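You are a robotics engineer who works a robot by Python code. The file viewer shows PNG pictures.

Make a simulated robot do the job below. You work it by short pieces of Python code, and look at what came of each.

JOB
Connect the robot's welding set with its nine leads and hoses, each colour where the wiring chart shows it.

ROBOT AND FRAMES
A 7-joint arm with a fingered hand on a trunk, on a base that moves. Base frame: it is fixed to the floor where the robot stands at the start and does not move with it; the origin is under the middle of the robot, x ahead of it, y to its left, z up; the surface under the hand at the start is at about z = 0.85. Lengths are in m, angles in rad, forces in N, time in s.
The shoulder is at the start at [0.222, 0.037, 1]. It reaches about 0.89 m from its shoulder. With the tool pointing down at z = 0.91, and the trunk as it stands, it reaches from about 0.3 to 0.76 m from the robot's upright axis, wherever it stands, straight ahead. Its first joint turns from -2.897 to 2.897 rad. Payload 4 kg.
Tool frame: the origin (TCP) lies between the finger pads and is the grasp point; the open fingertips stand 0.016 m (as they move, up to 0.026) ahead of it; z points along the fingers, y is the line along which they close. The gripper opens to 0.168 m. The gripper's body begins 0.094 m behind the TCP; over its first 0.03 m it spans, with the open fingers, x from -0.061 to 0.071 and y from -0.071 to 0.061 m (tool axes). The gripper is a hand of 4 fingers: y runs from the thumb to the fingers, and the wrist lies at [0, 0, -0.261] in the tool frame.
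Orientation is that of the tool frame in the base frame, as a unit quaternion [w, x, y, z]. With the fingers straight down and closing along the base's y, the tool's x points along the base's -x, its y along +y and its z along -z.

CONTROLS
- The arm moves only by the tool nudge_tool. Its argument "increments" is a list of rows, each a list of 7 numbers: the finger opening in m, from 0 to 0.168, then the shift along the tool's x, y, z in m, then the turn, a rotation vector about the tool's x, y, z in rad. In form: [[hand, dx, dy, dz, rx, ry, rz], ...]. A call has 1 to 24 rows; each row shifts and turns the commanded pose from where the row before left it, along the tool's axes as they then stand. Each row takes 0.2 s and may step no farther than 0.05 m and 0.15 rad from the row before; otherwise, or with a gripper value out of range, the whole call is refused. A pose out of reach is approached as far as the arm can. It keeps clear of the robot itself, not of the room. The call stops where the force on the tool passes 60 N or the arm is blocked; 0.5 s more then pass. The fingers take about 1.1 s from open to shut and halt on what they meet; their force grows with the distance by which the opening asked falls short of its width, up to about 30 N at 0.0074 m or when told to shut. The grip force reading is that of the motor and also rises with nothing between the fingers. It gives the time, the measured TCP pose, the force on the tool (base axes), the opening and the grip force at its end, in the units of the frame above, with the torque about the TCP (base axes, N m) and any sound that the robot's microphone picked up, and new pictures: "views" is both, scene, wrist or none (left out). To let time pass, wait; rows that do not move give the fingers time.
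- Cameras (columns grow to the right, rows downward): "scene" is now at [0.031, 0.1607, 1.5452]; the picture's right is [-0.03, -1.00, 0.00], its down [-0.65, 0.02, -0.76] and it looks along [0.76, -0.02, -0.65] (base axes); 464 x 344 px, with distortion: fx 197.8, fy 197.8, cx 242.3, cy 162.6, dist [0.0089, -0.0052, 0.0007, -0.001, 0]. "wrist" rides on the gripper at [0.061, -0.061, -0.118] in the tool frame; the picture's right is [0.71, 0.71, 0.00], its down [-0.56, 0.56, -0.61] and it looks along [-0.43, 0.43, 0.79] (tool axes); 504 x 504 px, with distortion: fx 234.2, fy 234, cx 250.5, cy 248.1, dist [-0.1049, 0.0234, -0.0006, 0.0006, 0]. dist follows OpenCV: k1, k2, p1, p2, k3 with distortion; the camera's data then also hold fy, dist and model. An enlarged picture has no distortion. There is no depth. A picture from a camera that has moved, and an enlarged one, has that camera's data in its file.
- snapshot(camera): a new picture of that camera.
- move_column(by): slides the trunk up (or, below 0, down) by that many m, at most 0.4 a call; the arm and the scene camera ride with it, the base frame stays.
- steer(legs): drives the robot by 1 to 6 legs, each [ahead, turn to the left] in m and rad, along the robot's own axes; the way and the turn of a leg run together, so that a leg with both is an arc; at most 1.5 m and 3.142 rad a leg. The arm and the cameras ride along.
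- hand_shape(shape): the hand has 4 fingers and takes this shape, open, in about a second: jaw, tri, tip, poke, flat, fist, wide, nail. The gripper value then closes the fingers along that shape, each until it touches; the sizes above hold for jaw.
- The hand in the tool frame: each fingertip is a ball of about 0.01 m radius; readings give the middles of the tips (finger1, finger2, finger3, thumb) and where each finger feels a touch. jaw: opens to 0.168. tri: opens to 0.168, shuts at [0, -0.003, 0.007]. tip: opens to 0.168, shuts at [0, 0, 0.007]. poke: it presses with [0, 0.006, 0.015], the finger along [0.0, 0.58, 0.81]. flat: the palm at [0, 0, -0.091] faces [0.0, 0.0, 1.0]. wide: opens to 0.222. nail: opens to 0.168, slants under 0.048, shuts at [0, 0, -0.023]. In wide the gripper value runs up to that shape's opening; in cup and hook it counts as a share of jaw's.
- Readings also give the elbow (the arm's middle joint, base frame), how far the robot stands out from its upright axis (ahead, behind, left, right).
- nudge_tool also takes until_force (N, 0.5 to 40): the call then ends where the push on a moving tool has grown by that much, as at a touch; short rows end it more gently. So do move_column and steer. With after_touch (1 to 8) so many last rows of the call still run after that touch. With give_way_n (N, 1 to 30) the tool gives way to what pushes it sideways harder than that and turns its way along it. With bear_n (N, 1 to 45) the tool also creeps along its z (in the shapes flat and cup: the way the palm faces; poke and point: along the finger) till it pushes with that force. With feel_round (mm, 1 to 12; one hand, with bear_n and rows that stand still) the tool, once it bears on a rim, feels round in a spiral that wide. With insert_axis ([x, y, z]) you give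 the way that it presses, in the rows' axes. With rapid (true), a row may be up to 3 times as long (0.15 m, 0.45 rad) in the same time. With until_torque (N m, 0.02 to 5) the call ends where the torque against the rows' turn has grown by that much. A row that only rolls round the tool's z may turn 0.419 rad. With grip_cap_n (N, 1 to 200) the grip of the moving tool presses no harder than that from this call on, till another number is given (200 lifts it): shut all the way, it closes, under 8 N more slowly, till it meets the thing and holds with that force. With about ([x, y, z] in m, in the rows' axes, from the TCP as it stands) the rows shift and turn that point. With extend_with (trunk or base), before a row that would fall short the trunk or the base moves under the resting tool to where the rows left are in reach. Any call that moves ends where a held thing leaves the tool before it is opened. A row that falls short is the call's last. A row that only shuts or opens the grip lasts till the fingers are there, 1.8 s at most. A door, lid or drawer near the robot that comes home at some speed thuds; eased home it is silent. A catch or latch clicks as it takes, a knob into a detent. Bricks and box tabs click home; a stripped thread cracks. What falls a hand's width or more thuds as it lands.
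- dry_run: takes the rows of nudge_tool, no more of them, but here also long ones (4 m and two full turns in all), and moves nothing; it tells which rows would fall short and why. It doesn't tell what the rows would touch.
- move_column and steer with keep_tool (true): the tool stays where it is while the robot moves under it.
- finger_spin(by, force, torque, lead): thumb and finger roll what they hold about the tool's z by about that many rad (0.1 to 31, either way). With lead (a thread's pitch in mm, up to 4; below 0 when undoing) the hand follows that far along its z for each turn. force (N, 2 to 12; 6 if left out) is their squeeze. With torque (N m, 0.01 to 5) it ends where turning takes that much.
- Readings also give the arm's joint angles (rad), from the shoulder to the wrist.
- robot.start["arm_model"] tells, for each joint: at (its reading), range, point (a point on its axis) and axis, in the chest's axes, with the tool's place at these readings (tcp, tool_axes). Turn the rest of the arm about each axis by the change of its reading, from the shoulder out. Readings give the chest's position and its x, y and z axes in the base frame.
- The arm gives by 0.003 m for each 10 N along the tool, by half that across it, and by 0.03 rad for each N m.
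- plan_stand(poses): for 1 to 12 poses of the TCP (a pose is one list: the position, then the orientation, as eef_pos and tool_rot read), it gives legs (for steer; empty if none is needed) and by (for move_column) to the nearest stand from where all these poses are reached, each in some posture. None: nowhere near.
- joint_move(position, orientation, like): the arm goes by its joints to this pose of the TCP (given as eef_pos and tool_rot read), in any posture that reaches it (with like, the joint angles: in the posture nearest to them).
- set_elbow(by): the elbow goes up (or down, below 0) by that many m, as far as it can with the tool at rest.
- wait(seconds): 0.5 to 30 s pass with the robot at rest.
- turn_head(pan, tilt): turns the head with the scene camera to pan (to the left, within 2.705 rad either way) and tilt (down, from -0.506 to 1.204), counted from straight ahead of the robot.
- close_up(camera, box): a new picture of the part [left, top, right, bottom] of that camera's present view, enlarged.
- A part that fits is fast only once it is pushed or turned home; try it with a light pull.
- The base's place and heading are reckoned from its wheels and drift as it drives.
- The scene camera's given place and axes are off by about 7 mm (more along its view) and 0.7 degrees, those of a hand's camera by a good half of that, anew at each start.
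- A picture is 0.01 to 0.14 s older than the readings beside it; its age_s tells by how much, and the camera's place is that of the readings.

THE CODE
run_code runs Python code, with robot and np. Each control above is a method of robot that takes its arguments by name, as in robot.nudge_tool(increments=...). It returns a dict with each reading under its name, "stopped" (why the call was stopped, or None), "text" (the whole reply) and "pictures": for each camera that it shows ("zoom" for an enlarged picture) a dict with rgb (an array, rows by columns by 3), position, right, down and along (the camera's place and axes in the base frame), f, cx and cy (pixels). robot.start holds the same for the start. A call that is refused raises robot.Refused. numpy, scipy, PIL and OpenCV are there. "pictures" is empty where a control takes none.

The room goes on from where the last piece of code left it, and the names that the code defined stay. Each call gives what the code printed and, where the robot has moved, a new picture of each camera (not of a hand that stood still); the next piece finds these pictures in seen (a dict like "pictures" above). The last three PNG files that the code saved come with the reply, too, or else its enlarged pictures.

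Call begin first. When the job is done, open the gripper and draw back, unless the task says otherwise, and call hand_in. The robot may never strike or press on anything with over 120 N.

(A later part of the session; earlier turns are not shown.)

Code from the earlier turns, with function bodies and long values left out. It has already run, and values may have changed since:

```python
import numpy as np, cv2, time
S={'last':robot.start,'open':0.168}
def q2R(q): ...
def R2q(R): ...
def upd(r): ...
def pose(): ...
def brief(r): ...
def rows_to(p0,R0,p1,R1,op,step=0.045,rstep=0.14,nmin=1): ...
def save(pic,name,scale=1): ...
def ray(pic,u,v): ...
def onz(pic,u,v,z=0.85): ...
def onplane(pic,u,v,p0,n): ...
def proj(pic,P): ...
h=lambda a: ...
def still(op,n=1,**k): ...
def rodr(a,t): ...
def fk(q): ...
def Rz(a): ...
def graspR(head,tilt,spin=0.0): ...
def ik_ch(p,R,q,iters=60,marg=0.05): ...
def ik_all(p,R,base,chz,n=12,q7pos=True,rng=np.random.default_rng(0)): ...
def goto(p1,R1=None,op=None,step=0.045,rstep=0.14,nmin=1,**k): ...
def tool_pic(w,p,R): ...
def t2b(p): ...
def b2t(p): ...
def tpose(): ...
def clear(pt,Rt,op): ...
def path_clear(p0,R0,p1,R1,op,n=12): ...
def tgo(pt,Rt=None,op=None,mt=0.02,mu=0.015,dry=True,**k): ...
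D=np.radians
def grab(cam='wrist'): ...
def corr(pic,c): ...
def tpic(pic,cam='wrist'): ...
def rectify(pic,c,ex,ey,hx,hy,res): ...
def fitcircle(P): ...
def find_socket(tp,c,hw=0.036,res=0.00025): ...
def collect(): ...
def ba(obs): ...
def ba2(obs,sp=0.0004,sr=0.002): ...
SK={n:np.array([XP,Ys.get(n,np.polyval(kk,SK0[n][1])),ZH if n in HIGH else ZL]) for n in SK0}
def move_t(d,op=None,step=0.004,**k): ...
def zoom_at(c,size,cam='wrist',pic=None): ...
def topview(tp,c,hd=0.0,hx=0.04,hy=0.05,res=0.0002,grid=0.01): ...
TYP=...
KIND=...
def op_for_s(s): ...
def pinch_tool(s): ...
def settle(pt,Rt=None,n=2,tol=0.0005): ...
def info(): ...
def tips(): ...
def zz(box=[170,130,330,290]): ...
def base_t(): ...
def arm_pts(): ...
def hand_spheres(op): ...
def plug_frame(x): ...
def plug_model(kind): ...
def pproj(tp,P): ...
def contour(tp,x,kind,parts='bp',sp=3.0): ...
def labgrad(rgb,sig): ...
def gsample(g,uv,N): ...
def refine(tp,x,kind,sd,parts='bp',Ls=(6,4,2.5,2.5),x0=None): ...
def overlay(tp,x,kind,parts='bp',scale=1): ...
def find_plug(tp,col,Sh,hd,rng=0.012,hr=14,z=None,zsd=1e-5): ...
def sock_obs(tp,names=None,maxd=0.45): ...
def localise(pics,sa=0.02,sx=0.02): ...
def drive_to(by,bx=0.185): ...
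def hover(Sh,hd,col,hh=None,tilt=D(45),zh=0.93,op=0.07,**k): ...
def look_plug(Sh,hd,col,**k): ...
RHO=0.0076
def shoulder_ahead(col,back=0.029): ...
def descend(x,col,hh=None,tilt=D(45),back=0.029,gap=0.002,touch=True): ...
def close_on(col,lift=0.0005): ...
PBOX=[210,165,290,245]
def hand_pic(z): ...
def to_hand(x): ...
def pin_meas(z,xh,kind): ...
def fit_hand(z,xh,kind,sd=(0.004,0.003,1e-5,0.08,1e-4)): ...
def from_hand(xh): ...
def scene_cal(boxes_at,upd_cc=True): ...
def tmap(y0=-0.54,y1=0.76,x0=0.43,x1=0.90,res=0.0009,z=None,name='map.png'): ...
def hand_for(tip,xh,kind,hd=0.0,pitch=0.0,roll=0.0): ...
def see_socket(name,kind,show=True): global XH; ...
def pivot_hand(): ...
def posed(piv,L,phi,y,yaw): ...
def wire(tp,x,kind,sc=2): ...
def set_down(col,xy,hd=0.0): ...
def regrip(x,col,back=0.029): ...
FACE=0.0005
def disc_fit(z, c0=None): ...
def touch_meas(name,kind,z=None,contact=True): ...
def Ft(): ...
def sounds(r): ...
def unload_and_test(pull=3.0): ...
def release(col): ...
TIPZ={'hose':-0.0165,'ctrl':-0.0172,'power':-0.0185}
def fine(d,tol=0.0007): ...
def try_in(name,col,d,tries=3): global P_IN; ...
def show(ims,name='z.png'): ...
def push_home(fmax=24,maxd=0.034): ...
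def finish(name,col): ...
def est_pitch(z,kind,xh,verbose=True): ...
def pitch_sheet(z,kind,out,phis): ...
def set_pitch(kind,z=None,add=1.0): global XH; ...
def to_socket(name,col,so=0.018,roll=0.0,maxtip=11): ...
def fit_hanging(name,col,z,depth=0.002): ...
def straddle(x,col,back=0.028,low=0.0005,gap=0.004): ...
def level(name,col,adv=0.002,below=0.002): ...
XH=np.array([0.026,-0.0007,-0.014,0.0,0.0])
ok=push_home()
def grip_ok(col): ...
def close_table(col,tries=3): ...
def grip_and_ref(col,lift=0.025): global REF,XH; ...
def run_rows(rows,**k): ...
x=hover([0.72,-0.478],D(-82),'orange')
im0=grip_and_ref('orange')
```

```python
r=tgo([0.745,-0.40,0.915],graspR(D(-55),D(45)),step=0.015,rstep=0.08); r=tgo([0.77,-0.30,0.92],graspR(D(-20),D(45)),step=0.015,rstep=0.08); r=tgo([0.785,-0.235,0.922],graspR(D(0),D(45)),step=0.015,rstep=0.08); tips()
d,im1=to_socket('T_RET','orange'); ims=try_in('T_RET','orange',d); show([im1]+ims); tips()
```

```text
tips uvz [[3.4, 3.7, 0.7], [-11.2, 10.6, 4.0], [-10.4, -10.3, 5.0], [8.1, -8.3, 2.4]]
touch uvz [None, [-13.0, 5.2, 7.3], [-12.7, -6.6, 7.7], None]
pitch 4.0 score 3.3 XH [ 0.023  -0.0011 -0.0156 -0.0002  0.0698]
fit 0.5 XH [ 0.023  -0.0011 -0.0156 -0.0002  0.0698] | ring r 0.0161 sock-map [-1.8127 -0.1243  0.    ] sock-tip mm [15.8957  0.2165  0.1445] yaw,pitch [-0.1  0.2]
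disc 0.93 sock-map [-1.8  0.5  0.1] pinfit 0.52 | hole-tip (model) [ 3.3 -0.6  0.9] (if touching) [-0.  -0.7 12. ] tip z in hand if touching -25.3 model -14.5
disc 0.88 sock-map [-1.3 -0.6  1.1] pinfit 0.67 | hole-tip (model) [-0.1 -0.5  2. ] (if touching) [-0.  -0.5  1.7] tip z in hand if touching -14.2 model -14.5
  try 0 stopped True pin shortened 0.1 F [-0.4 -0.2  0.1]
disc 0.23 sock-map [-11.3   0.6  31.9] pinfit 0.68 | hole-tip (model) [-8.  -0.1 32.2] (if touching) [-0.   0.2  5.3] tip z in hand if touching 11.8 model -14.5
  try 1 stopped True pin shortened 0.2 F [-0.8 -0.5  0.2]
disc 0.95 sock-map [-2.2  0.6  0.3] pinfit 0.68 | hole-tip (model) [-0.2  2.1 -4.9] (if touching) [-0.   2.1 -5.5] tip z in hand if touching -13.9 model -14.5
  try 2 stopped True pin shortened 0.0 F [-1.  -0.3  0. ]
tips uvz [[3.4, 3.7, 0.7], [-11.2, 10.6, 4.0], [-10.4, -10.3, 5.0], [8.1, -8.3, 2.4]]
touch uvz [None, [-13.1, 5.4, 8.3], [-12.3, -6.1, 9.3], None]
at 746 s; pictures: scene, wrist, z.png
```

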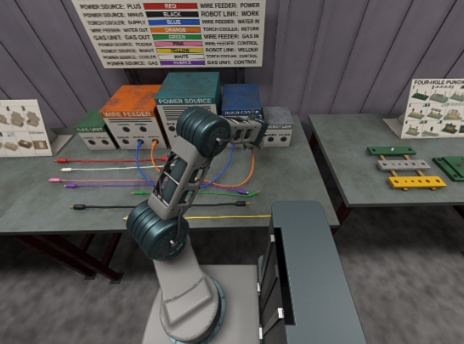

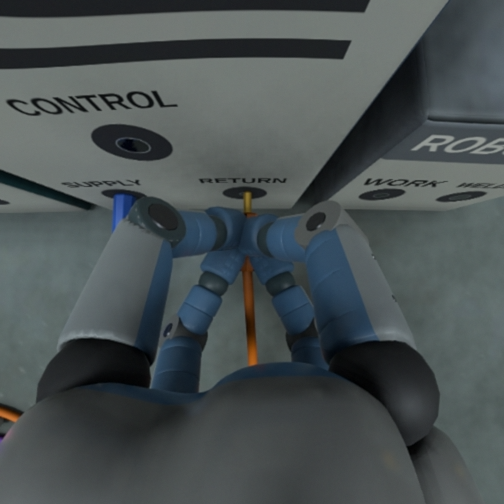

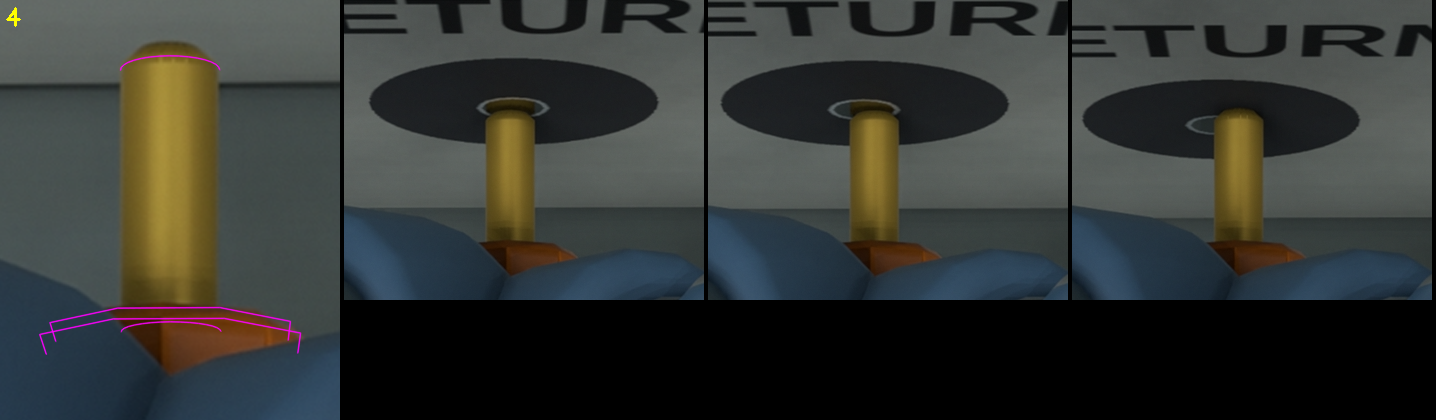

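```python
_disc_fit0=disc_fit
def disc_fit(z,c0):
    best=None
    for dx in (-0.001,-0.003,0.001,-0.005,0.003):
        c,Q,q=_disc_fit0(z,np.array(c0)+[dx,0,0.0005]); p,R=tpose(); e=np.linalg.norm(p+Q.T@c-c0)
        if e>0.009: q*=0.3
        if best is None or q>best[2]: best=(c,Q,q)
        if q>0.85: break
    return best
def aim(name,tip,so=0.003,n=3,tol=0.0005):
    # tip: pin tip in the hand frame; servo till the hole lies straight ahead of it
    for i in range(n+1):
        c,Q,q=disc_fit(zz(PBOX),SK[name]); d=Q.T@(c-tip)-[FACE,0,0]; print('   aim',round(q,2),(d*1000).round(1))
        if q<0.6 or i==n or (abs(d[1])<tol and abs(d[2])<tol*1.4 and d[0]<so+0.002): break
        k=1.0 if i==0 else 0.8
        move_t([d[0]-so if abs(d[0]-so)>0.001 else 0,k*d[1],k*d[2]],step=0.003)
    return d
def try_in(name,col,d=None,tries=3,tip=None):
    kind=KIND[col]; ims=[]
    if d is not None: move_t([d[0]-0.005,d[1],d[2]],step=0.003)
    for i in range(tries):
        xpre,q,tp=fit_hand(zz(PBOX),XH,kind); t0=xpre[:3]+plug_frame(xpre)[:,0]*TYP[kind]['pl']
        if tip is None: t0z=t0[2]+0.0015
        else: t0z=tip[2]
        ry=t0-tp['position']; t1=tp['position']+ry*(t0z-tp['position'][2])/ry[2]
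        aim(name,t1)
        r=move_t([0.010,0,0],step=0.001,until_force=2.0); dm,dc,z,tc=touch_meas(name,kind); ims.append(z['rgb'][60:360,70:430])
        x,q,_=fit_hand(z,XH,kind); short=xpre[0]-x[0]; print('  try',i,'stopped',bool(r['stopped']),'pin shortened',round(short*1000,1),'F',Ft())
        if short>0.0012 or not r['stopped']: print('ENTERED?'); S['in']=True; return ims
        tip=tc; S['tip']=tc
        if i==tries-1 or np.abs(dc).max()>0.012: break
        move_t([-0.003,0,0])
    S['in']=False; return ims
dm,dc,z,tc=touch_meas('T_RET','hose'); move_t([-0.003,0,0]); ims=try_in('T_RET','orange',tip=tc); show(ims); tips()
```

```text
disc 0.89 sock-map [-2.2  0.6  0.3] pinfit 0.68 | hole-tip (model) [-0.2  2.1 -4.9] (if touching) [ 0.   2.1 -5.5] tip z in hand if touching -13.9 model -14.5
   aim 0.89 [ 2.6  2.2 -5.7]
   aim 0.97 [ 3.   0.4 -0.3]
disc 0.97 sock-map [-1.4  0.6  2.5] pinfit 0.66 | hole-tip (model) [-0.6  0.3  1. ] (if touching) [-0.   0.3 -0.9] tip z in hand if touching -12.7 model -14.5
  try 0 stopped True pin shortened 0.6 F [0.9 0.3 1. ]
   aim 0.98 [ 1.8  0.3 -0.4]
disc 0.81 sock-map [-2.8  1.3  1.8] pinfit 0.67 | hole-tip (model) [-0.8 -0.   1.3] (if touching) [ 0.   0.  -1.7] tip z in hand if touching -11.6 model -14.5
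  try 1 stopped True pin shortened 3.5 F [-0.6  0.5  1. ]
ENTERED?
tips uvz [[3.4, 3.7, 0.7], [-11.2, 10.6, 4.0], [-10.4, -10.3, 5.0], [8.1, -8.3, 2.4]]
touch uvz [None, [-12.6, 5.9, 9.0], [-13.6, -6.3, 9.3], None]
at 764 s; pictures: scene, wrist, z.png
```

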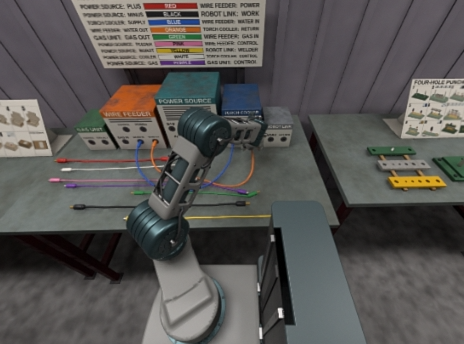

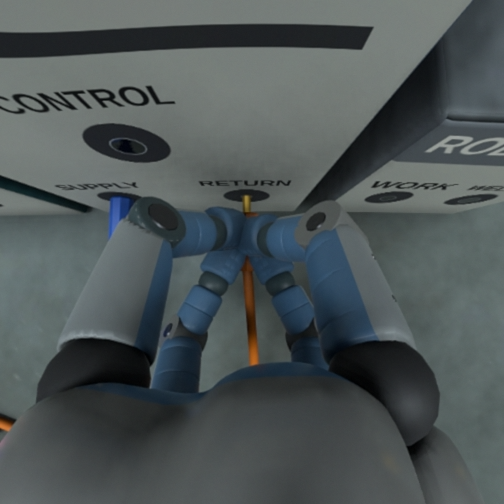

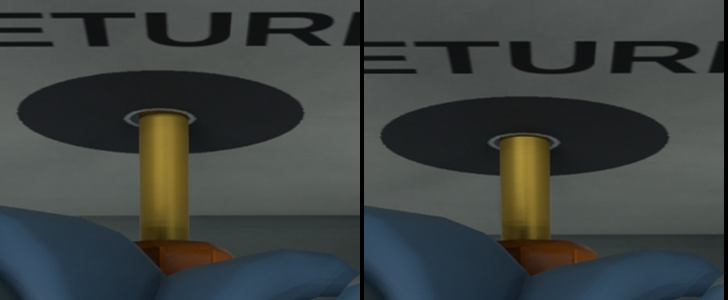

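```python
move_t([0.001,0,0.001]); ok=push_home(); tips()
if ok: show(finish('T_RET','orange'))
else: save(zz(PBOX),'z.png')
```

```text
push [(1.3, -4.1), (4.2, -2.8), (6.0, -4.7), (5.6, -6.1), (6.7, -9.0), (7.2, -13.2), (8.7, -15.6), (11.1, -11.7, ['heard: snap'])] F [-11.7   1.9   2. ] snap True
tips uvz [[3.4, 3.7, 0.7], [-9.8, 10.6, 5.4], [-10.4, -10.3, 5.0], [8.1, -8.3, 2.4]]
touch uvz [None, [-12.7, 5.2, 9.7], [-14.1, -5.6, 11.4], None]
unloaded [1.4 1.  1.8] pull [4.5 1.5 1.8] moved [-0.1  0.1 -0.1] []
tips uvz [[17.2, 17.5, 5.4], [-17.5, 17.8, 7.1], [-17.7, -18.1, 6.9], [17.3, -17.6, 6.4]]
touch uvz [[21.8, 12.7, 16.9], None, None, [21.1, -12.0, 16.7]]
released [-1.6 -0.4 -0.3] [-0.6 -0.1  0.4] []
at 783 s; pictures: scene, wrist, z.png
```

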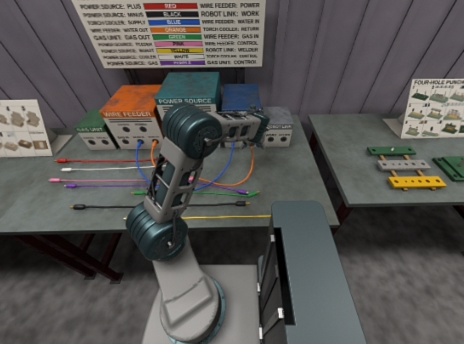

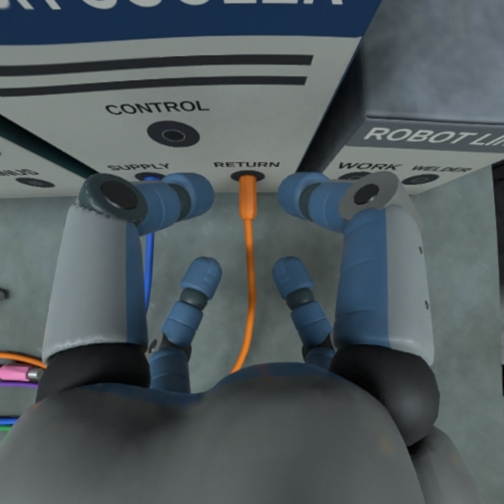

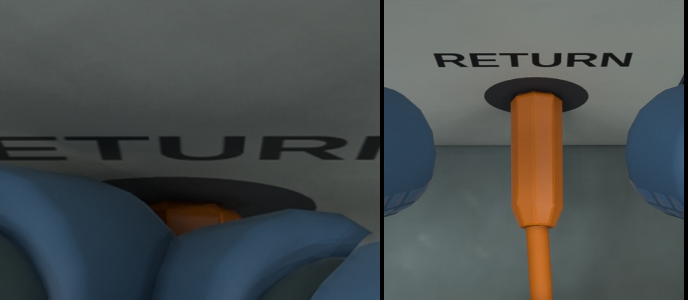

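```python
def park():
    b=base_t(); p,R=tpose()
    tgo([min(p[0],0.70),p[1],max(p[2],1.08)],op=0.07)
    tgo([0.62,b[1]+0.22,1.12],graspR(D(20),D(30))); tgo([0.38,b[1]+0.55,1.12],graspR(D(70),D(20)))
park(); drive_to(0.18); info(); tmap()
```

```text
base [0.1819 0.1719 1.5621] None
tcp [0.3689 0.7228 1.121 ] F [-0.3109 -0.4397 -0.6   ] op 0.0679 gf 0.1 q [-0.12, 0.82, -0.089, 1.707, -0.323, 1.176, 2.3]
at 791 s; pictures: scene, wrist, map.png
```

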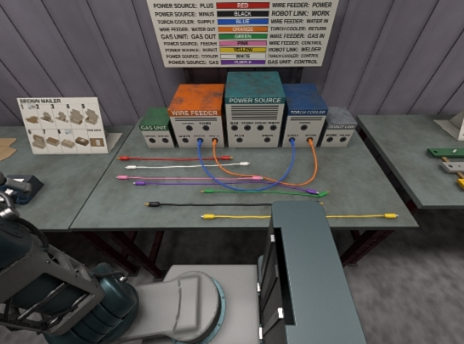

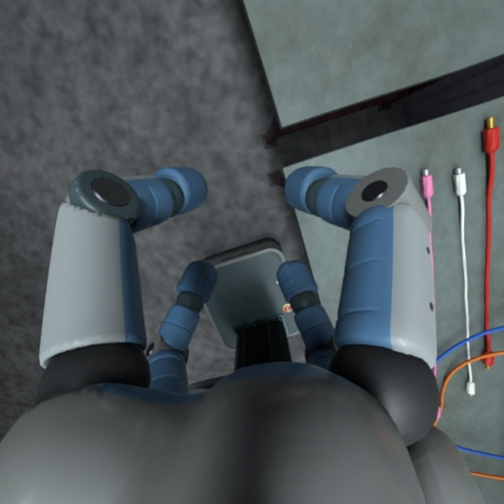

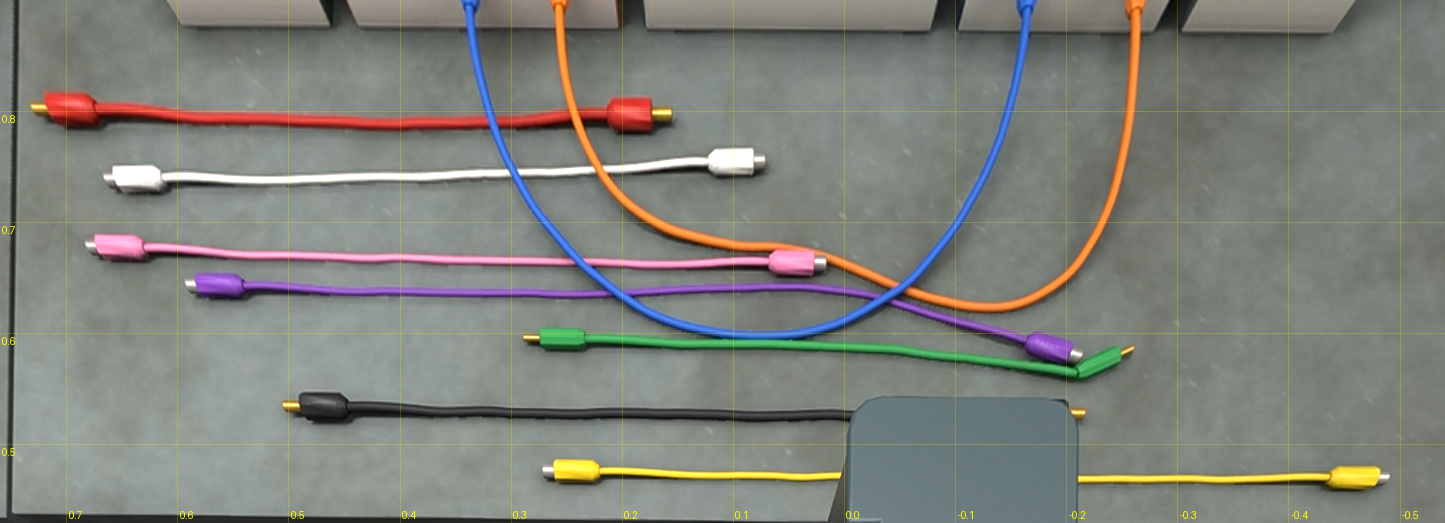

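```python
def stands(P,hd,ys,tilt=45):
    for by in ys:
        o=ik_all(np.array(P),graspR(D(hd),D(tilt)),(0.184,by,np.pi/2),1.078,n=8)
        print(' by',by,len(o),(round(float(o[0][0]),2),o[0][1].round(2)) if o else '')
stands([0.527,-0.168,0.878],-90,[0.2,0.3,0.4,0.5])
r=tgo([0.62,0.42,1.12],graspR(D(10),D(35))); drive_to(0.36)
r=tgo([0.68,0.1,1.08],graspR(D(-10),D(55))); r=upd(robot.wait(seconds=0.5)); localise([grab()])
r=tgo([0.56,-0.1,1.02],graspR(D(-65),D(45))); x=hover([0.527,-0.19],D(-90),'black'); info()
```

```text
by 0.2 3 (0.24, array([0.48, 1.99, 0.92, 1.32, 0.46, 0.21, 2.76]))
 by 0.3 2 (0.17, array([-2.36, -2.01,  1.22,  0.76,  0.93,  0.58,  2.83]))
 by 0.4 7 (0.42, array([1.42, 1.31, 1.02, 1.12, 0.29, 0.25, 2.58]))
 by 0.5 3 (0.52, array([1.75, 1.01, 1.31, 0.56, 0.3 , 0.51, 2.48]))
base [0.1845 0.3599 1.5661] None
localise [['W_CTRL', 'W_POWER', 'P_GAS', 'P_FEEDER', 'P_COOLER', 'P_ROBOT', 'P_PLUS', 'P_MINUS', 'T_CTRL']] dA deg -0.48 dxy [-0.0014 -0.0094] cost 1.5 base [0.1837 0.3633 1.5744]
black shoulder [ 0.5306 -0.192   0.8596] head [-89.9   0. ] fit 0.93
tcp [ 0.5289 -0.166   0.9301] F [ 0.0076 -0.4122 -0.5   ] op 0.0683 gf 0.1 q [1.449, 1.241, 0.759, 1.414, 0.323, 0.218, 2.611]
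at 803 s; pictures: scene, wrist, z.png
```

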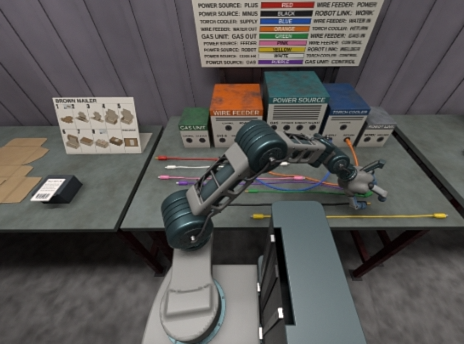

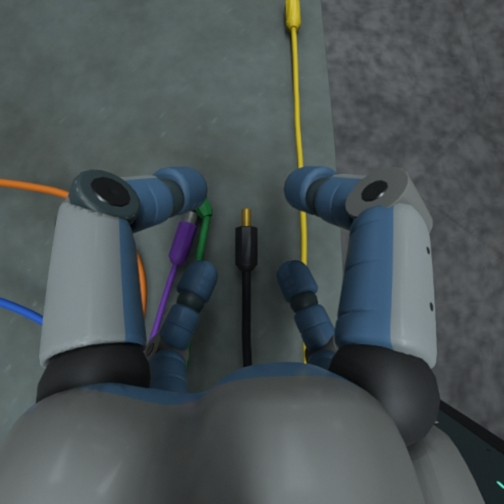

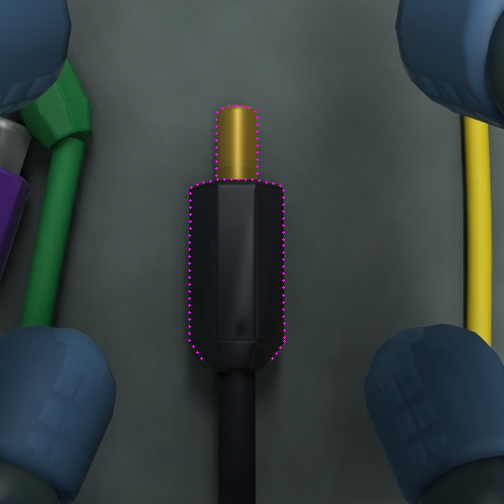

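```python
x2=descend(x,'black'); im0=grip_and_ref('black')
r=tgo([0.54,-0.19,0.93],graspR(D(-80),D(45)),step=0.015,rstep=0.06)
r=upd(robot.steer(legs=[[-0.2,0]])); print(base_t(),r['stopped'])
r=upd(robot.steer(legs=[[-0.25,0]],keep_tool=True)); print(base_t(),r['stopped']); info()
r=tgo([0.66,-0.39,0.94],graspR(D(-35),D(45)),step=0.015,rstep=0.08); r=tgo([0.76,-0.335,0.935],graspR(D(0),D(45)),step=0.015,rstep=0.08); r=upd(robot.wait(seconds=0.5)); localise([grab()]); tips()
d,im1=to_socket('R_WORK','black'); show([im0,im1])
```

```text
refit 0.91 lat -1.2 fw 0.0
pinch height 0.0108
tips uvz [[20.9, 20.6, 6.9], [-19.2, 19.7, 7.6], [-20.1, -19.8, 6.6], [20.4, -20.4, 6.3]]
touch uvz [None, [-25.1, 16.8, 18.0], [-25.0, -15.8, 18.4], None]
grip try 0 g1 0.0 dz 0.2 op 0.0283 gf 30.3 F [ 0.   0.4 -0.6] ok True
tips uvz [[2.8, 3.0, -3.3], [-15.6, 15.7, 6.0], [-16.3, -16.8, 6.5], [8.3, -7.9, -0.3]]
touch uvz [None, [-16.1, 9.6, 6.7], [-16.3, -10.7, 5.2], None]
in hand [ 0.024   0.0001 -0.0185  0.0112 -0.    ] 0.94 pivot [-0.0069  0.0002 -0.0161]
[0.1859 0.1685 1.5684] None
[ 0.1852 -0.0813  1.5764] None
tcp [ 0.5405 -0.3828  0.9286] F [-0.7868 -0.7422 -0.7   ] op 0.0283 gf 30.7 q [0.899, 1.571, 0.391, 2.059, 0.342, -0.03, 2.735]
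localise [['R_WORK', 'R_WELD']] dA deg 0.14 dxy [0.0011 0.01  ] cost 1.2 base [ 0.1847 -0.0895  1.574 ]
tips uvz [[2.8, 3.0, -3.3], [-15.6, 15.7, 6.0], [-16.3, -16.8, 6.5], [8.3, -7.9, -0.3]]
touch uvz [None, [-15.6, 9.8, 5.8], [-16.0, -10.6, 6.2], None]
pitch 2.0 score 4.2 XH [ 0.0239 -0.     -0.018   0.0051  0.0349]
fit 0.9 XH [ 0.0239 -0.     -0.018   0.0052  0.0349] | ring r 0.01629 sock-map [-1.3609  0.6189  0.    ] sock-tip mm [17.5026  0.8085 -0.8913] yaw,pitch [-0.2 -0.1]
at 858 s; pictures: scene, wrist, z.png
```

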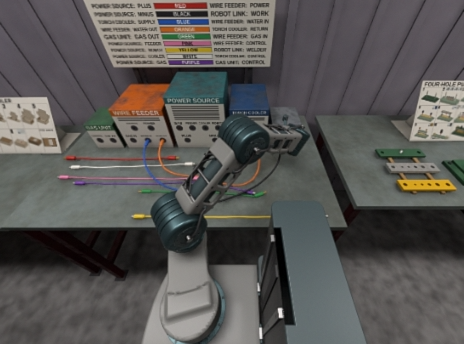

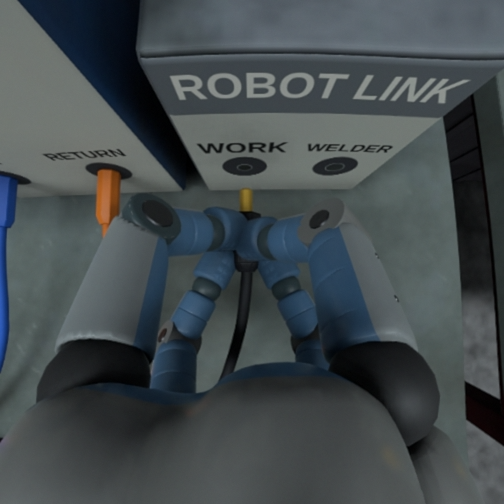

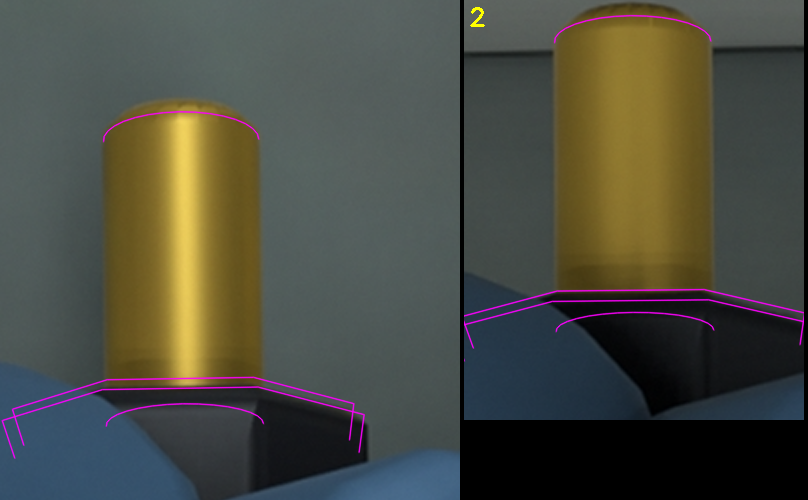

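```python
ims=try_in('R_WORK','black',d); show(ims); tips()
```

```text
aim 1.0 [ 3.9 -0.2  1.7]
   aim 1.0 [ 3.7 -0.1 -0.3]
disc 1.0 sock-map [-3.   1.3 -0.1] pinfit 0.91 | hole-tip (model) [-1.6  0.6  1.5] (if touching) [-0.   0.7 -3.3] tip z in hand if touching -12.6 model -17.3
  try 0 stopped True pin shortened 0.0 F [-1.5  0.  -0.8]
   aim 1.0 [ 2.4  0.4 -3.8]
   aim 1.0 [ 2.2 -0.6 -0.6]
   aim 1.0 [ 2.8 -0.6 -0.1]
   aim 1.0 [ 2.6 -0.5  0.4]
disc 1.0 sock-map [-2.2  1.2  2. ] pinfit 0.81 | hole-tip (model) [-1.7  0.4  4.4] (if touching) [ 0.   0.5 -0.6] tip z in hand if touching -12.4 model -17.3
  try 1 stopped True pin shortened 0.9 F [-0.5  0.9  0. ]
   aim 1.0 [1.8 0.8 0.1]
   aim 1.0 [ 2.5 -0.1  0.5]
disc 1.0 sock-map [-2.   1.6  1.3] pinfit 0.81 | hole-tip (model) [-1.6 -0.2  3.7] (if touching) [ 0.  -0.1 -1.2] tip z in hand if touching -12.5 model -17.3
  try 2 stopped True pin shortened 1.6 F [-1.3 -0.2  0.2]
ENTERED?
tips uvz [[2.8, 3.0, -3.3], [-15.6, 15.7, 6.0], [-16.3, -16.8, 6.5], [8.3, -7.9, -0.3]]
touch uvz [None, [-14.6, 9.4, 6.2], [-16.8, -10.1, 6.3], None]
at 886 s; pictures: scene, wrist, z.png
```

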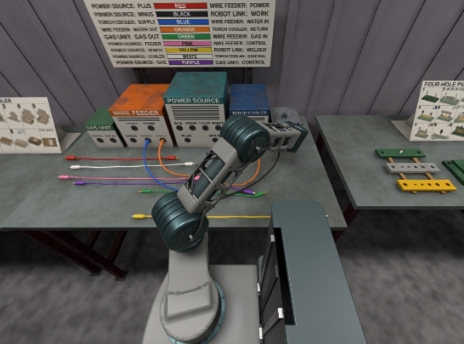

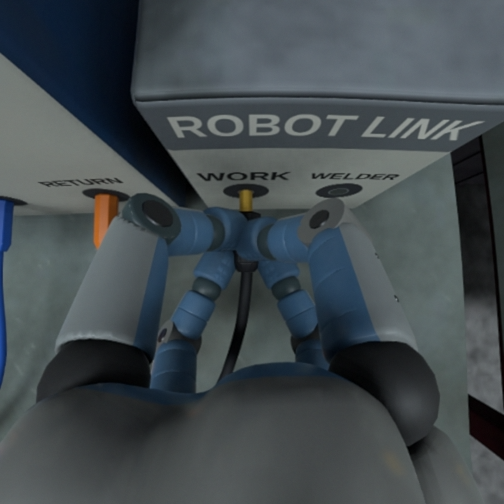

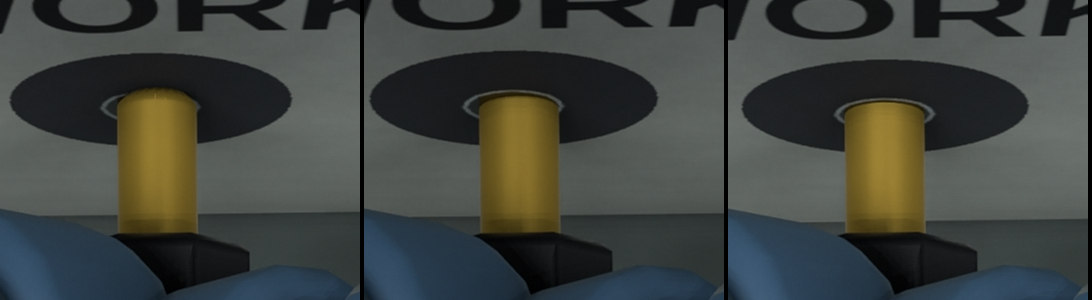

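```python
move_t([0.001,0,0.001]); ok=push_home(maxd=0.04); tips()
if ok: show(finish('R_WORK','black'))
else: save(zz(PBOX),'z.png')
```

```text
push [(0.7, -0.9), (1.7, -3.5), (1.7, -5.8), (5.2, -4.5), (6.5, -5.0), (7.6, -6.9), (9.0, -10.1), (8.0, -11.7), (8.5, -13.3), (12.2, -16.3), (14.8, -14.9, ['heard: snap'])] F [-14.9   1.9   1.4] snap True
tips uvz [[2.8, 3.0, -3.3], [-15.6, 15.7, 6.0], [-16.3, -16.8, 6.5], [8.3, -7.9, -0.3]]
touch uvz [None, [-15.3, 9.9, 6.4], [-16.1, -10.5, 5.5], None]
unloaded [-0.9 -1.4  0.4] pull [ 1.2 -0.6 -0.2] moved [-0.1  0.   0. ] []
tips uvz [[18.5, 19.4, 6.0], [-20.1, 20.8, 7.0], [-20.6, -21.1, 6.7], [19.1, -18.1, 5.3]]
touch uvz [[23.9, 16.1, 17.3], None, [-17.3, -12.6, 9.6], [23.7, -15.2, 17.7]]
released [-6.3 -0.4 -0.7] [-0.5  0.1  0.4] []
at 910 s; pictures: scene, wrist, z.png
```

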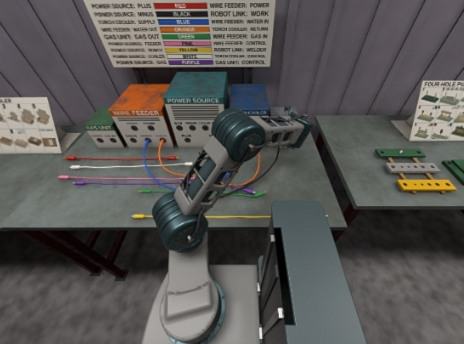

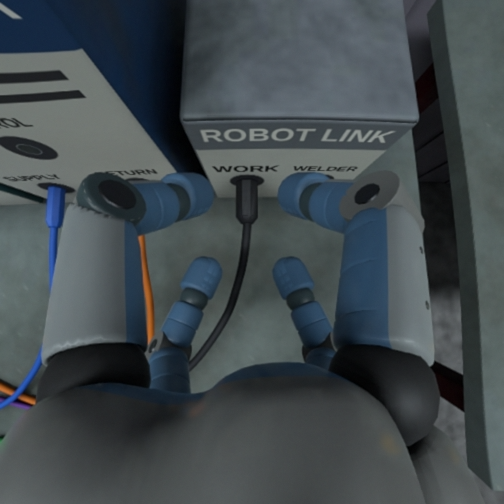

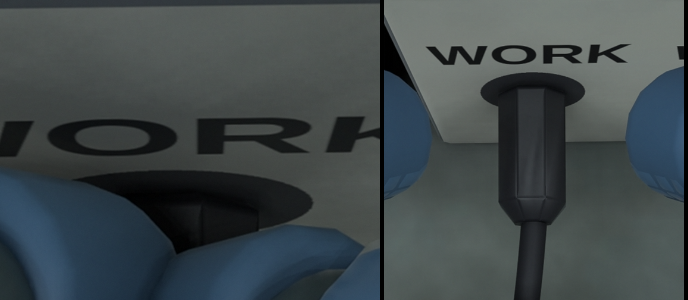

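```python
def release(col):
    Rp=TYP[KIND[col]]['R']; op=op_for_s(Rp+RHO+0.0015)
    r=move_t([-0.002,0,0],op=op); f=Ft(); r=move_t([-0.003,0,0.001]); 
    r=move_t([-0.012,0,0.012],step=0.004); r=move_t([-0.03,0,0.04],step=0.015,op=0.06); print('released',f,Ft(),sounds(r))
park(); tmap(y0=-0.55,y1=0.4)
```

```text
at 917 s; pictures: scene, wrist, map.png
```

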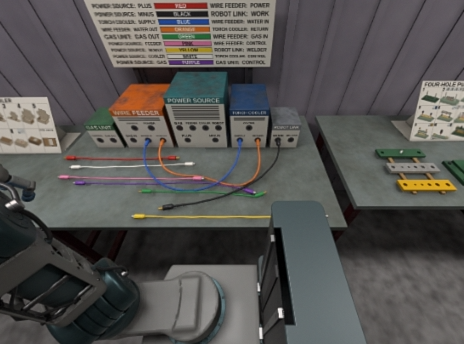

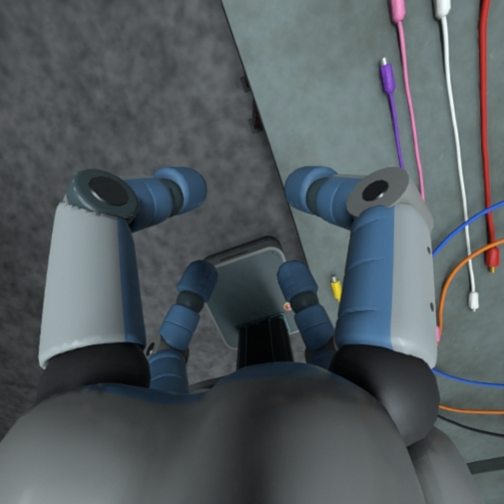

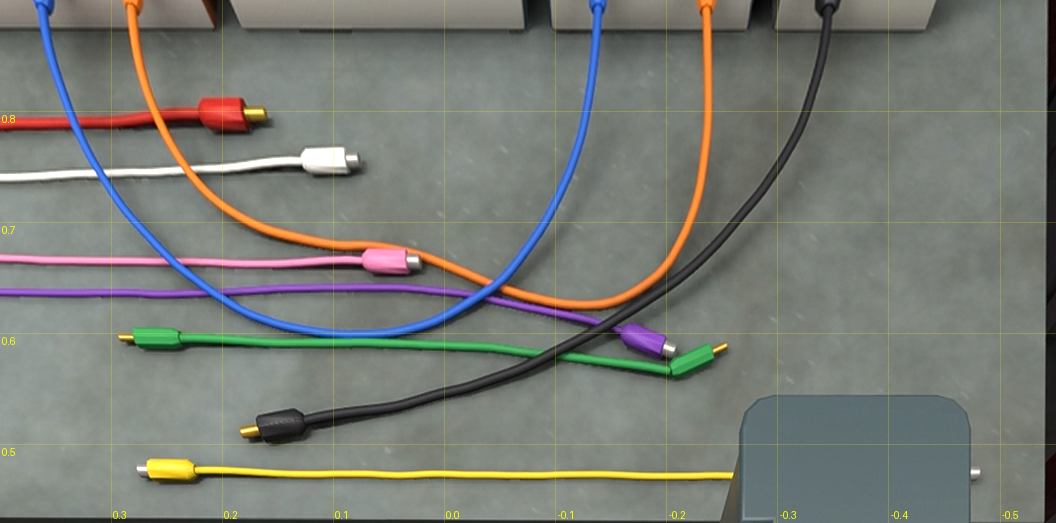

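```python
r=tgo([0.62,0.15,1.10],graspR(D(10),D(40))); drive_to(-0.25,bx=0.183)
r=tgo([0.68,0.02,1.06],graspR(D(10),D(55))); r=upd(robot.wait(seconds=0.5)); localise([grab()])
r=tgo([0.54,0.13,1.02],graspR(D(75),D(45))); x=hover([0.512,0.168],D(100),'black'); info()
x2=descend(x,'black'); im0=grip_and_ref('black'); info()
```

```text
base [ 0.1772 -0.2446  1.561 ] None
localise [['W_POWER', 'P_GAS', 'P_FEEDER', 'P_COOLER', 'P_ROBOT', 'P_PLUS', 'P_MINUS', 'T_CTRL']] dA deg -0.14 dxy [-0.0029  0.0022] cost 0.9 base [ 0.1807 -0.2482  1.5635]
black shoulder [0.5123 0.1603 0.8596] head [101.5  -0. ] fit 0.95
tcp [0.517  0.1467 0.9326] F [ 0.0974 -0.0225  0.4   ] op 0.0696 gf 0.0 q [0.389, 1.365, 0.358, 2.208, -0.965, 0.644, 1.002]
refit 0.9 lat -0.1 fw 1.1
pinch height 0.0116
tips uvz [[19.7, 19.9, 6.6], [-19.8, 19.8, 7.8], [-19.4, -20.2, 7.0], [20.3, -20.0, 7.0]]
touch uvz [None, None, [-23.3, -15.3, 13.6], None]
grip try 0 g1 0.1 dz -1.4 op 0.0273 gf 29.9 F [ 0.  -0.2 -0.5] ok True
tips uvz [[3.0, 3.0, -2.6], [-15.7, 16.4, 5.8], [-15.8, -15.6, 6.2], [6.9, -7.5, 0.6]]
touch uvz [None, [-16.3, 10.4, 5.5], [-16.2, -10.0, 6.2], None]
in hand [ 0.0242 -0.0013 -0.0185 -0.0167 -0.    ] 0.91 pivot [-0.0073 -0.0007 -0.0152]
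tcp [0.5164 0.1392 0.903 ] F [ 0.7796 -0.1797 -0.5   ] op 0.0273 gf 30.3 q [0.384, 1.391, 0.463, 2.21, -0.915, 0.604, 0.864]
at 947 s; pictures: scene, wrist, z.png
```

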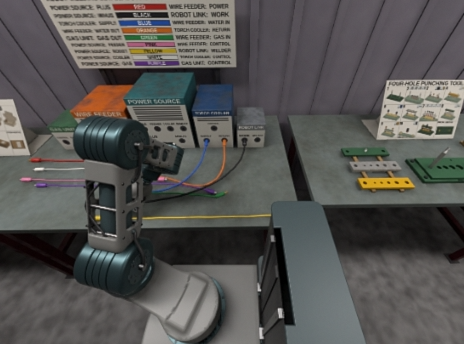

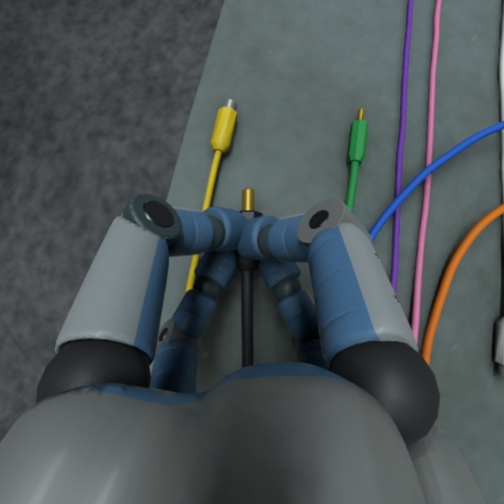

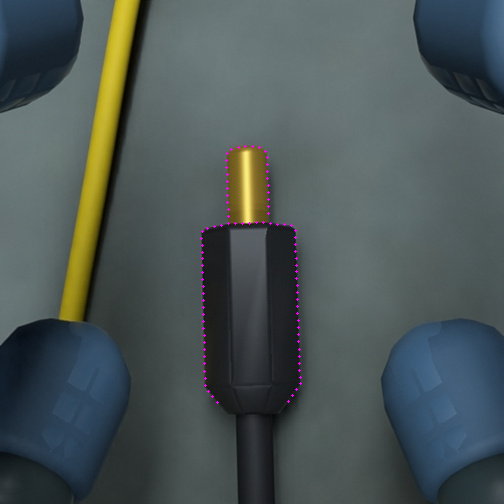

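```python
TOFF={'hose':0.002,'ctrl':0.003,'power':0.004}
def try_in(name,col,d=None,tries=3,tip=None):
    kind=KIND[col]; ims=[]
    if d is not None: move_t([d[0]-0.005,d[1],d[2]],step=0.003)
    for i in range(tries):
        xpre,q,tp=fit_hand(zz(PBOX),XH,kind); t0=xpre[:3]+plug_frame(xpre)[:,0]*TYP[kind]['pl']
        t0z=t0[2]+TOFF[kind] if tip is None else tip[2]
        ry=t0-tp['position']; t1=tp['position']+ry*(t0z-tp['position'][2])/ry[2]
        aim(name,t1,n=2)
        r=move_t([0.010,0,0],step=0.001,until_force=2.5); dm,dc,z,tc=touch_meas(name,kind); ims.append(z['rgb'][60:360,70:430])
        x,q,_=fit_hand(z,XH,kind); short=xpre[0]-x[0]; print('  try',i,'stopped',bool(r['stopped']),'pin shortened',round(short*1000,1),'F',Ft())
        if short>0.0007 or not r['stopped']: print('ENTERED?'); S['in']=True; return ims
        tip=tc; S['tip']=tc
        if i==tries-1 or np.abs(dc).max()>0.012: break
        move_t([-0.003,0,0])
    S['in']=False; return ims
r=tgo([0.56,0.12,0.94],graspR(D(75),D(45)),step=0.015,rstep=0.08); r=tgo([0.68,0.04,0.945],graspR(D(30),D(45)),step=0.015,rstep=0.08); r=tgo([0.77,-0.01,0.935],graspR(D(0),D(45)),step=0.015,rstep=0.08); tips()
d,im1=to_socket('P_MINUS','black'); ims=try_in('P_MINUS','black',d); show([im1]+ims); tips()
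```

```text
tips uvz [[3.0, 3.0, -2.6], [-15.7, 16.4, 5.8], [-15.8, -15.6, 6.2], [6.9, -7.5, 0.6]]
touch uvz [None, [-16.1, 11.0, 5.9], [-15.8, -10.3, 6.0], None]
pitch 0.0 score 4.1 XH [ 0.0245 -0.0012 -0.019  -0.0094 -0.    ]
fit 0.87 XH [ 0.0245 -0.0012 -0.019  -0.0105 -0.    ] | ring r 0.01606 sock-map [ 0.1446 -0.5608  0.    ] sock-tip mm [18.3089  0.441   0.6934] yaw,pitch [-0.1  0.1]
   aim 1.0 [ 5.4  0.6 -3.9]
   aim 1.0 [3.6 0.5 0.1]
   aim 1.0 [ 3.2 -0.4  0.1]
disc 1.0 sock-map [-0.3 -0.9  1.7] pinfit 0.96 | hole-tip (model) [-1.4 -0.8  4. ] (if touching) [-0.  -0.7  0.2] tip z in hand if touching -15.2 model -19.0
  try 0 stopped True pin shortened 0.4 F [-0.9 -0.3 -0.8]
   aim 1.0 [ 2.2 -0.7  0.9]
   aim 1.0 [ 3.1 -0.8 -0.8]
   aim 1.0 [2.8 0.2 0.5]
disc 1.0 sock-map [ 0.7 -0.2  0.5] pinfit 0.87 | hole-tip (model) [-1.7  0.1  3.1] (if touching) [-0.   0.2 -1.4] tip z in hand if touching -14.5 model -19.0
  try 1 stopped True pin shortened 1.8 F [0.3 0.3 0.4]
ENTERED?
tips uvz [[3.0, 3.0, -2.6], [-15.7, 16.4, 5.8], [-15.8, -15.6, 6.2], [6.9, -7.5, 0.6]]
touch uvz [None, [-16.8, 10.7, 5.6], [-15.4, -10.6, 6.3], None]
at 987 s; pictures: scene, wrist, z.png
```

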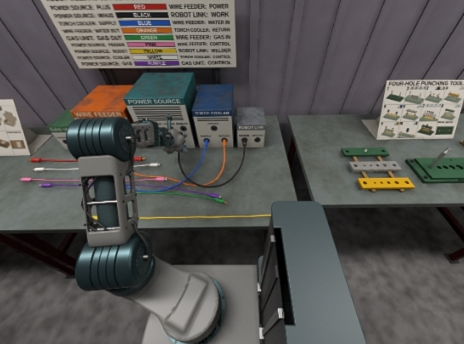

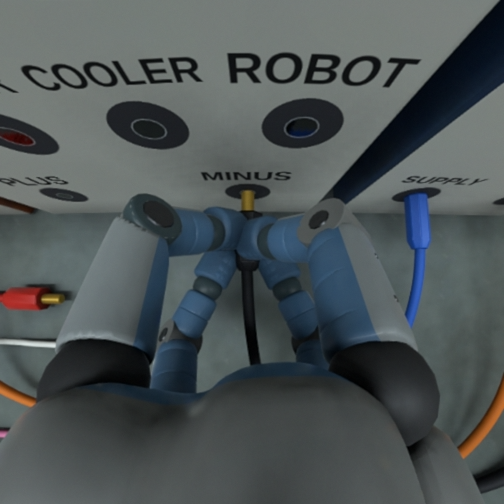

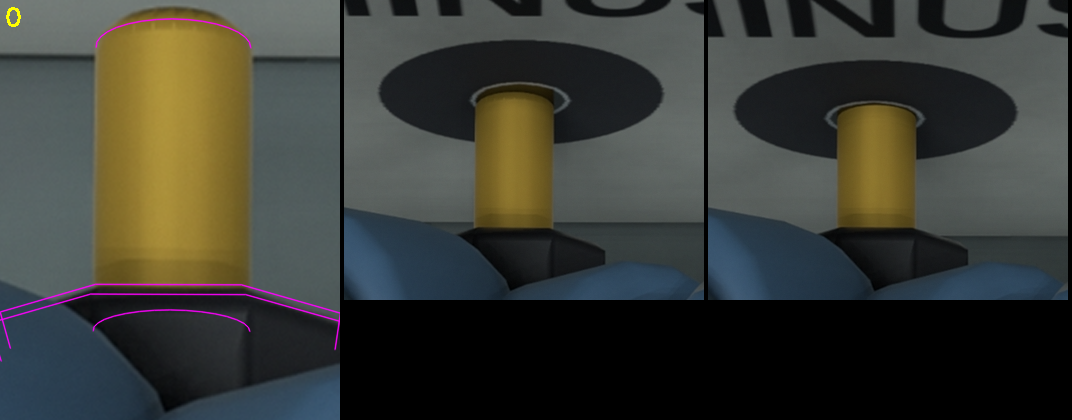

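```python
ok=push_home(maxd=0.04)
if ok:
    show(finish('P_MINUS','black')); park(); drive_to(0.2); tmap()
else: save(zz(PBOX),'z.png')
```

```text
push [(0.6, -1.6), (2.0, -2.6), (3.9, -5.8), (5.2, -4.2), (8.5, -4.7), (7.8, -6.1), (9.0, -8.0), (9.5, -10.5), (11.7, -14.7), (11.1, -17.3), (13.7, -13.9, ['heard: snap'])] F [-13.9   0.    1.8] snap True
unloaded [-1.   1.   0.7] pull [ 0.1  0.6 -0.9] moved [-0.2 -0.3 -0.3] []
released [-2.3  0.1 -1.4] [-0.5  0.  -1.4] []
base [0.19   0.1872 1.5565] None
at 1017 s; pictures: scene, wrist, z.png, map.png
```

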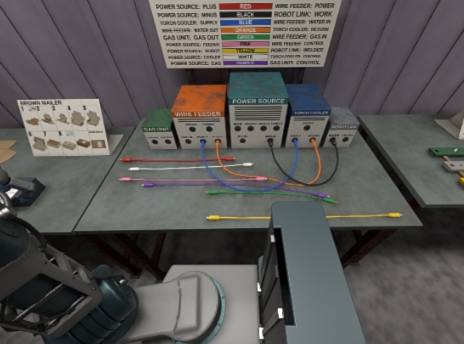

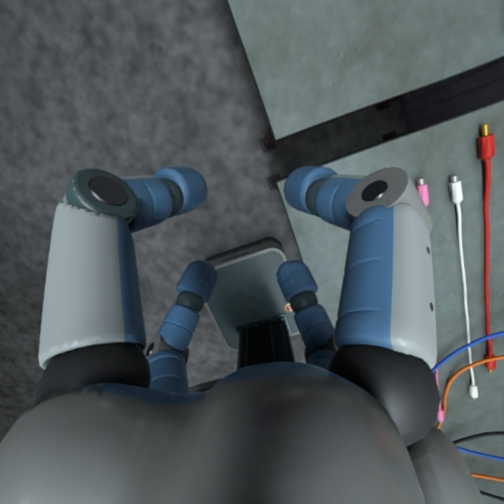

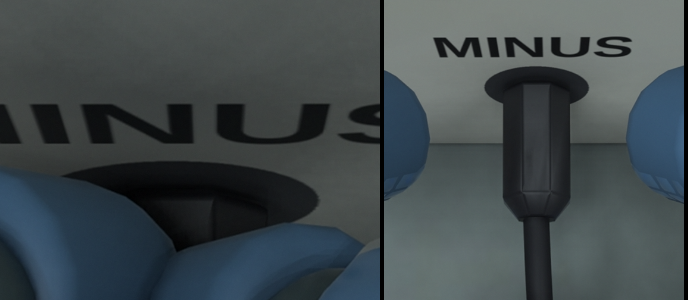

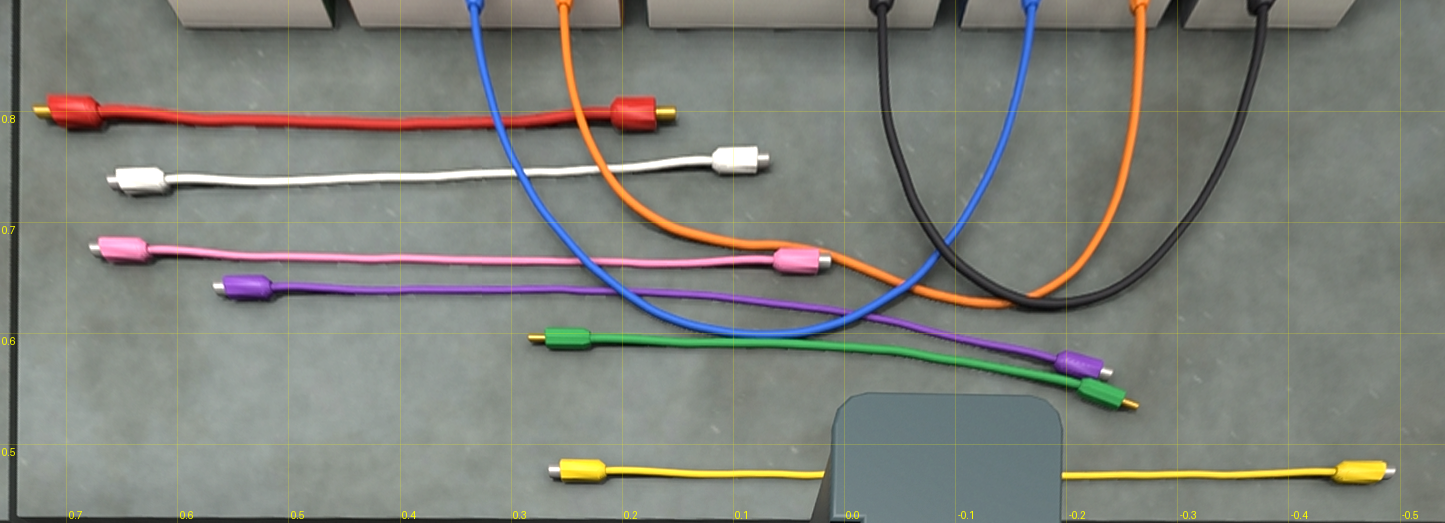

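```python
def front_look(dy=-0.1):
    b=base_t(); tgo([0.62,b[1]+0.2,1.12],graspR(D(10),D(35)),op=0.07) if tpose()[0][0]<0.5 else None
def go_stand(by,look_y=None,hd=0):
    front_look(); b=base_t(); ly=by if look_y is None else look_y
    tgo([0.68,ly-by+b[1],1.10],graspR(D(hd),D(52))); drive_to(by); upd(robot.wait(seconds=0.5)); localise([grab()])
go_stand(0.39,0.2)
r=tgo([0.74,0.12,1.04],graspR(D(-60),D(45))); x=hover([0.756,0.079],D(-88),'white',zh=0.94); info()
x2=descend(x,'white'); im0=grip_and_ref('white'); info(); show([im0],'h.png')
```

```text
base [0.1826 0.3904 1.5935] None
localise [['W_CTRL', 'W_POWER', 'W_GAS', 'P_GAS', 'P_FEEDER', 'P_COOLER', 'P_ROBOT', 'P_PLUS']] dA deg 0.11 dxy [-0.0004 -0.0119] cost 1.2 base [0.1834 0.4034 1.5915]
white shoulder [0.751  0.0879 0.8578] head [-88.4  -0. ] fit 0.91
tcp [0.755  0.0992 0.9408] F [ 0.8834 -0.6161 -0.7   ] op 0.07 gf 0.0 q [1.169, 0.843, 0.918, 1.126, 0.819, 0.508, 2.843]
refit 0.85 lat -1.4 fw -0.9
pinch height 0.0124
tips uvz [[18.6, 18.2, 7.1], [-18.0, 18.4, 6.0], [-18.4, -18.1, 7.4], [18.5, -18.2, 7.8]]
touch uvz [None, None, [-53.4, -41.8, -39.2], None]
grip try 0 g1 0.1 dz -1.0 op 0.025 gf 29.2 F [0.3 0.2 1.1] ok True
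tips uvz [[4.7, 4.1, -2.3], [-15.3, 16.0, 6.1], [-9.4, -10.0, 2.4], [8.3, -8.3, 0.5]]
touch uvz [None, [-15.8, 10.3, 7.3], [-12.7, -4.7, 7.5], None]
in hand [ 0.0283 -0.0053 -0.0172 -0.0567  0.    ] 0.24 pivot [-0.0043 -0.0027 -0.0158]
tcp [0.7506 0.1129 0.9015] F [-0.5776 -0.2763 -0.9   ] op 0.025 gf 30.3 q [1.114, 0.897, 0.974, 1.169, 0.784, 0.445, 2.927]
at 1052 s; pictures: scene, wrist, z.png, h.png
```

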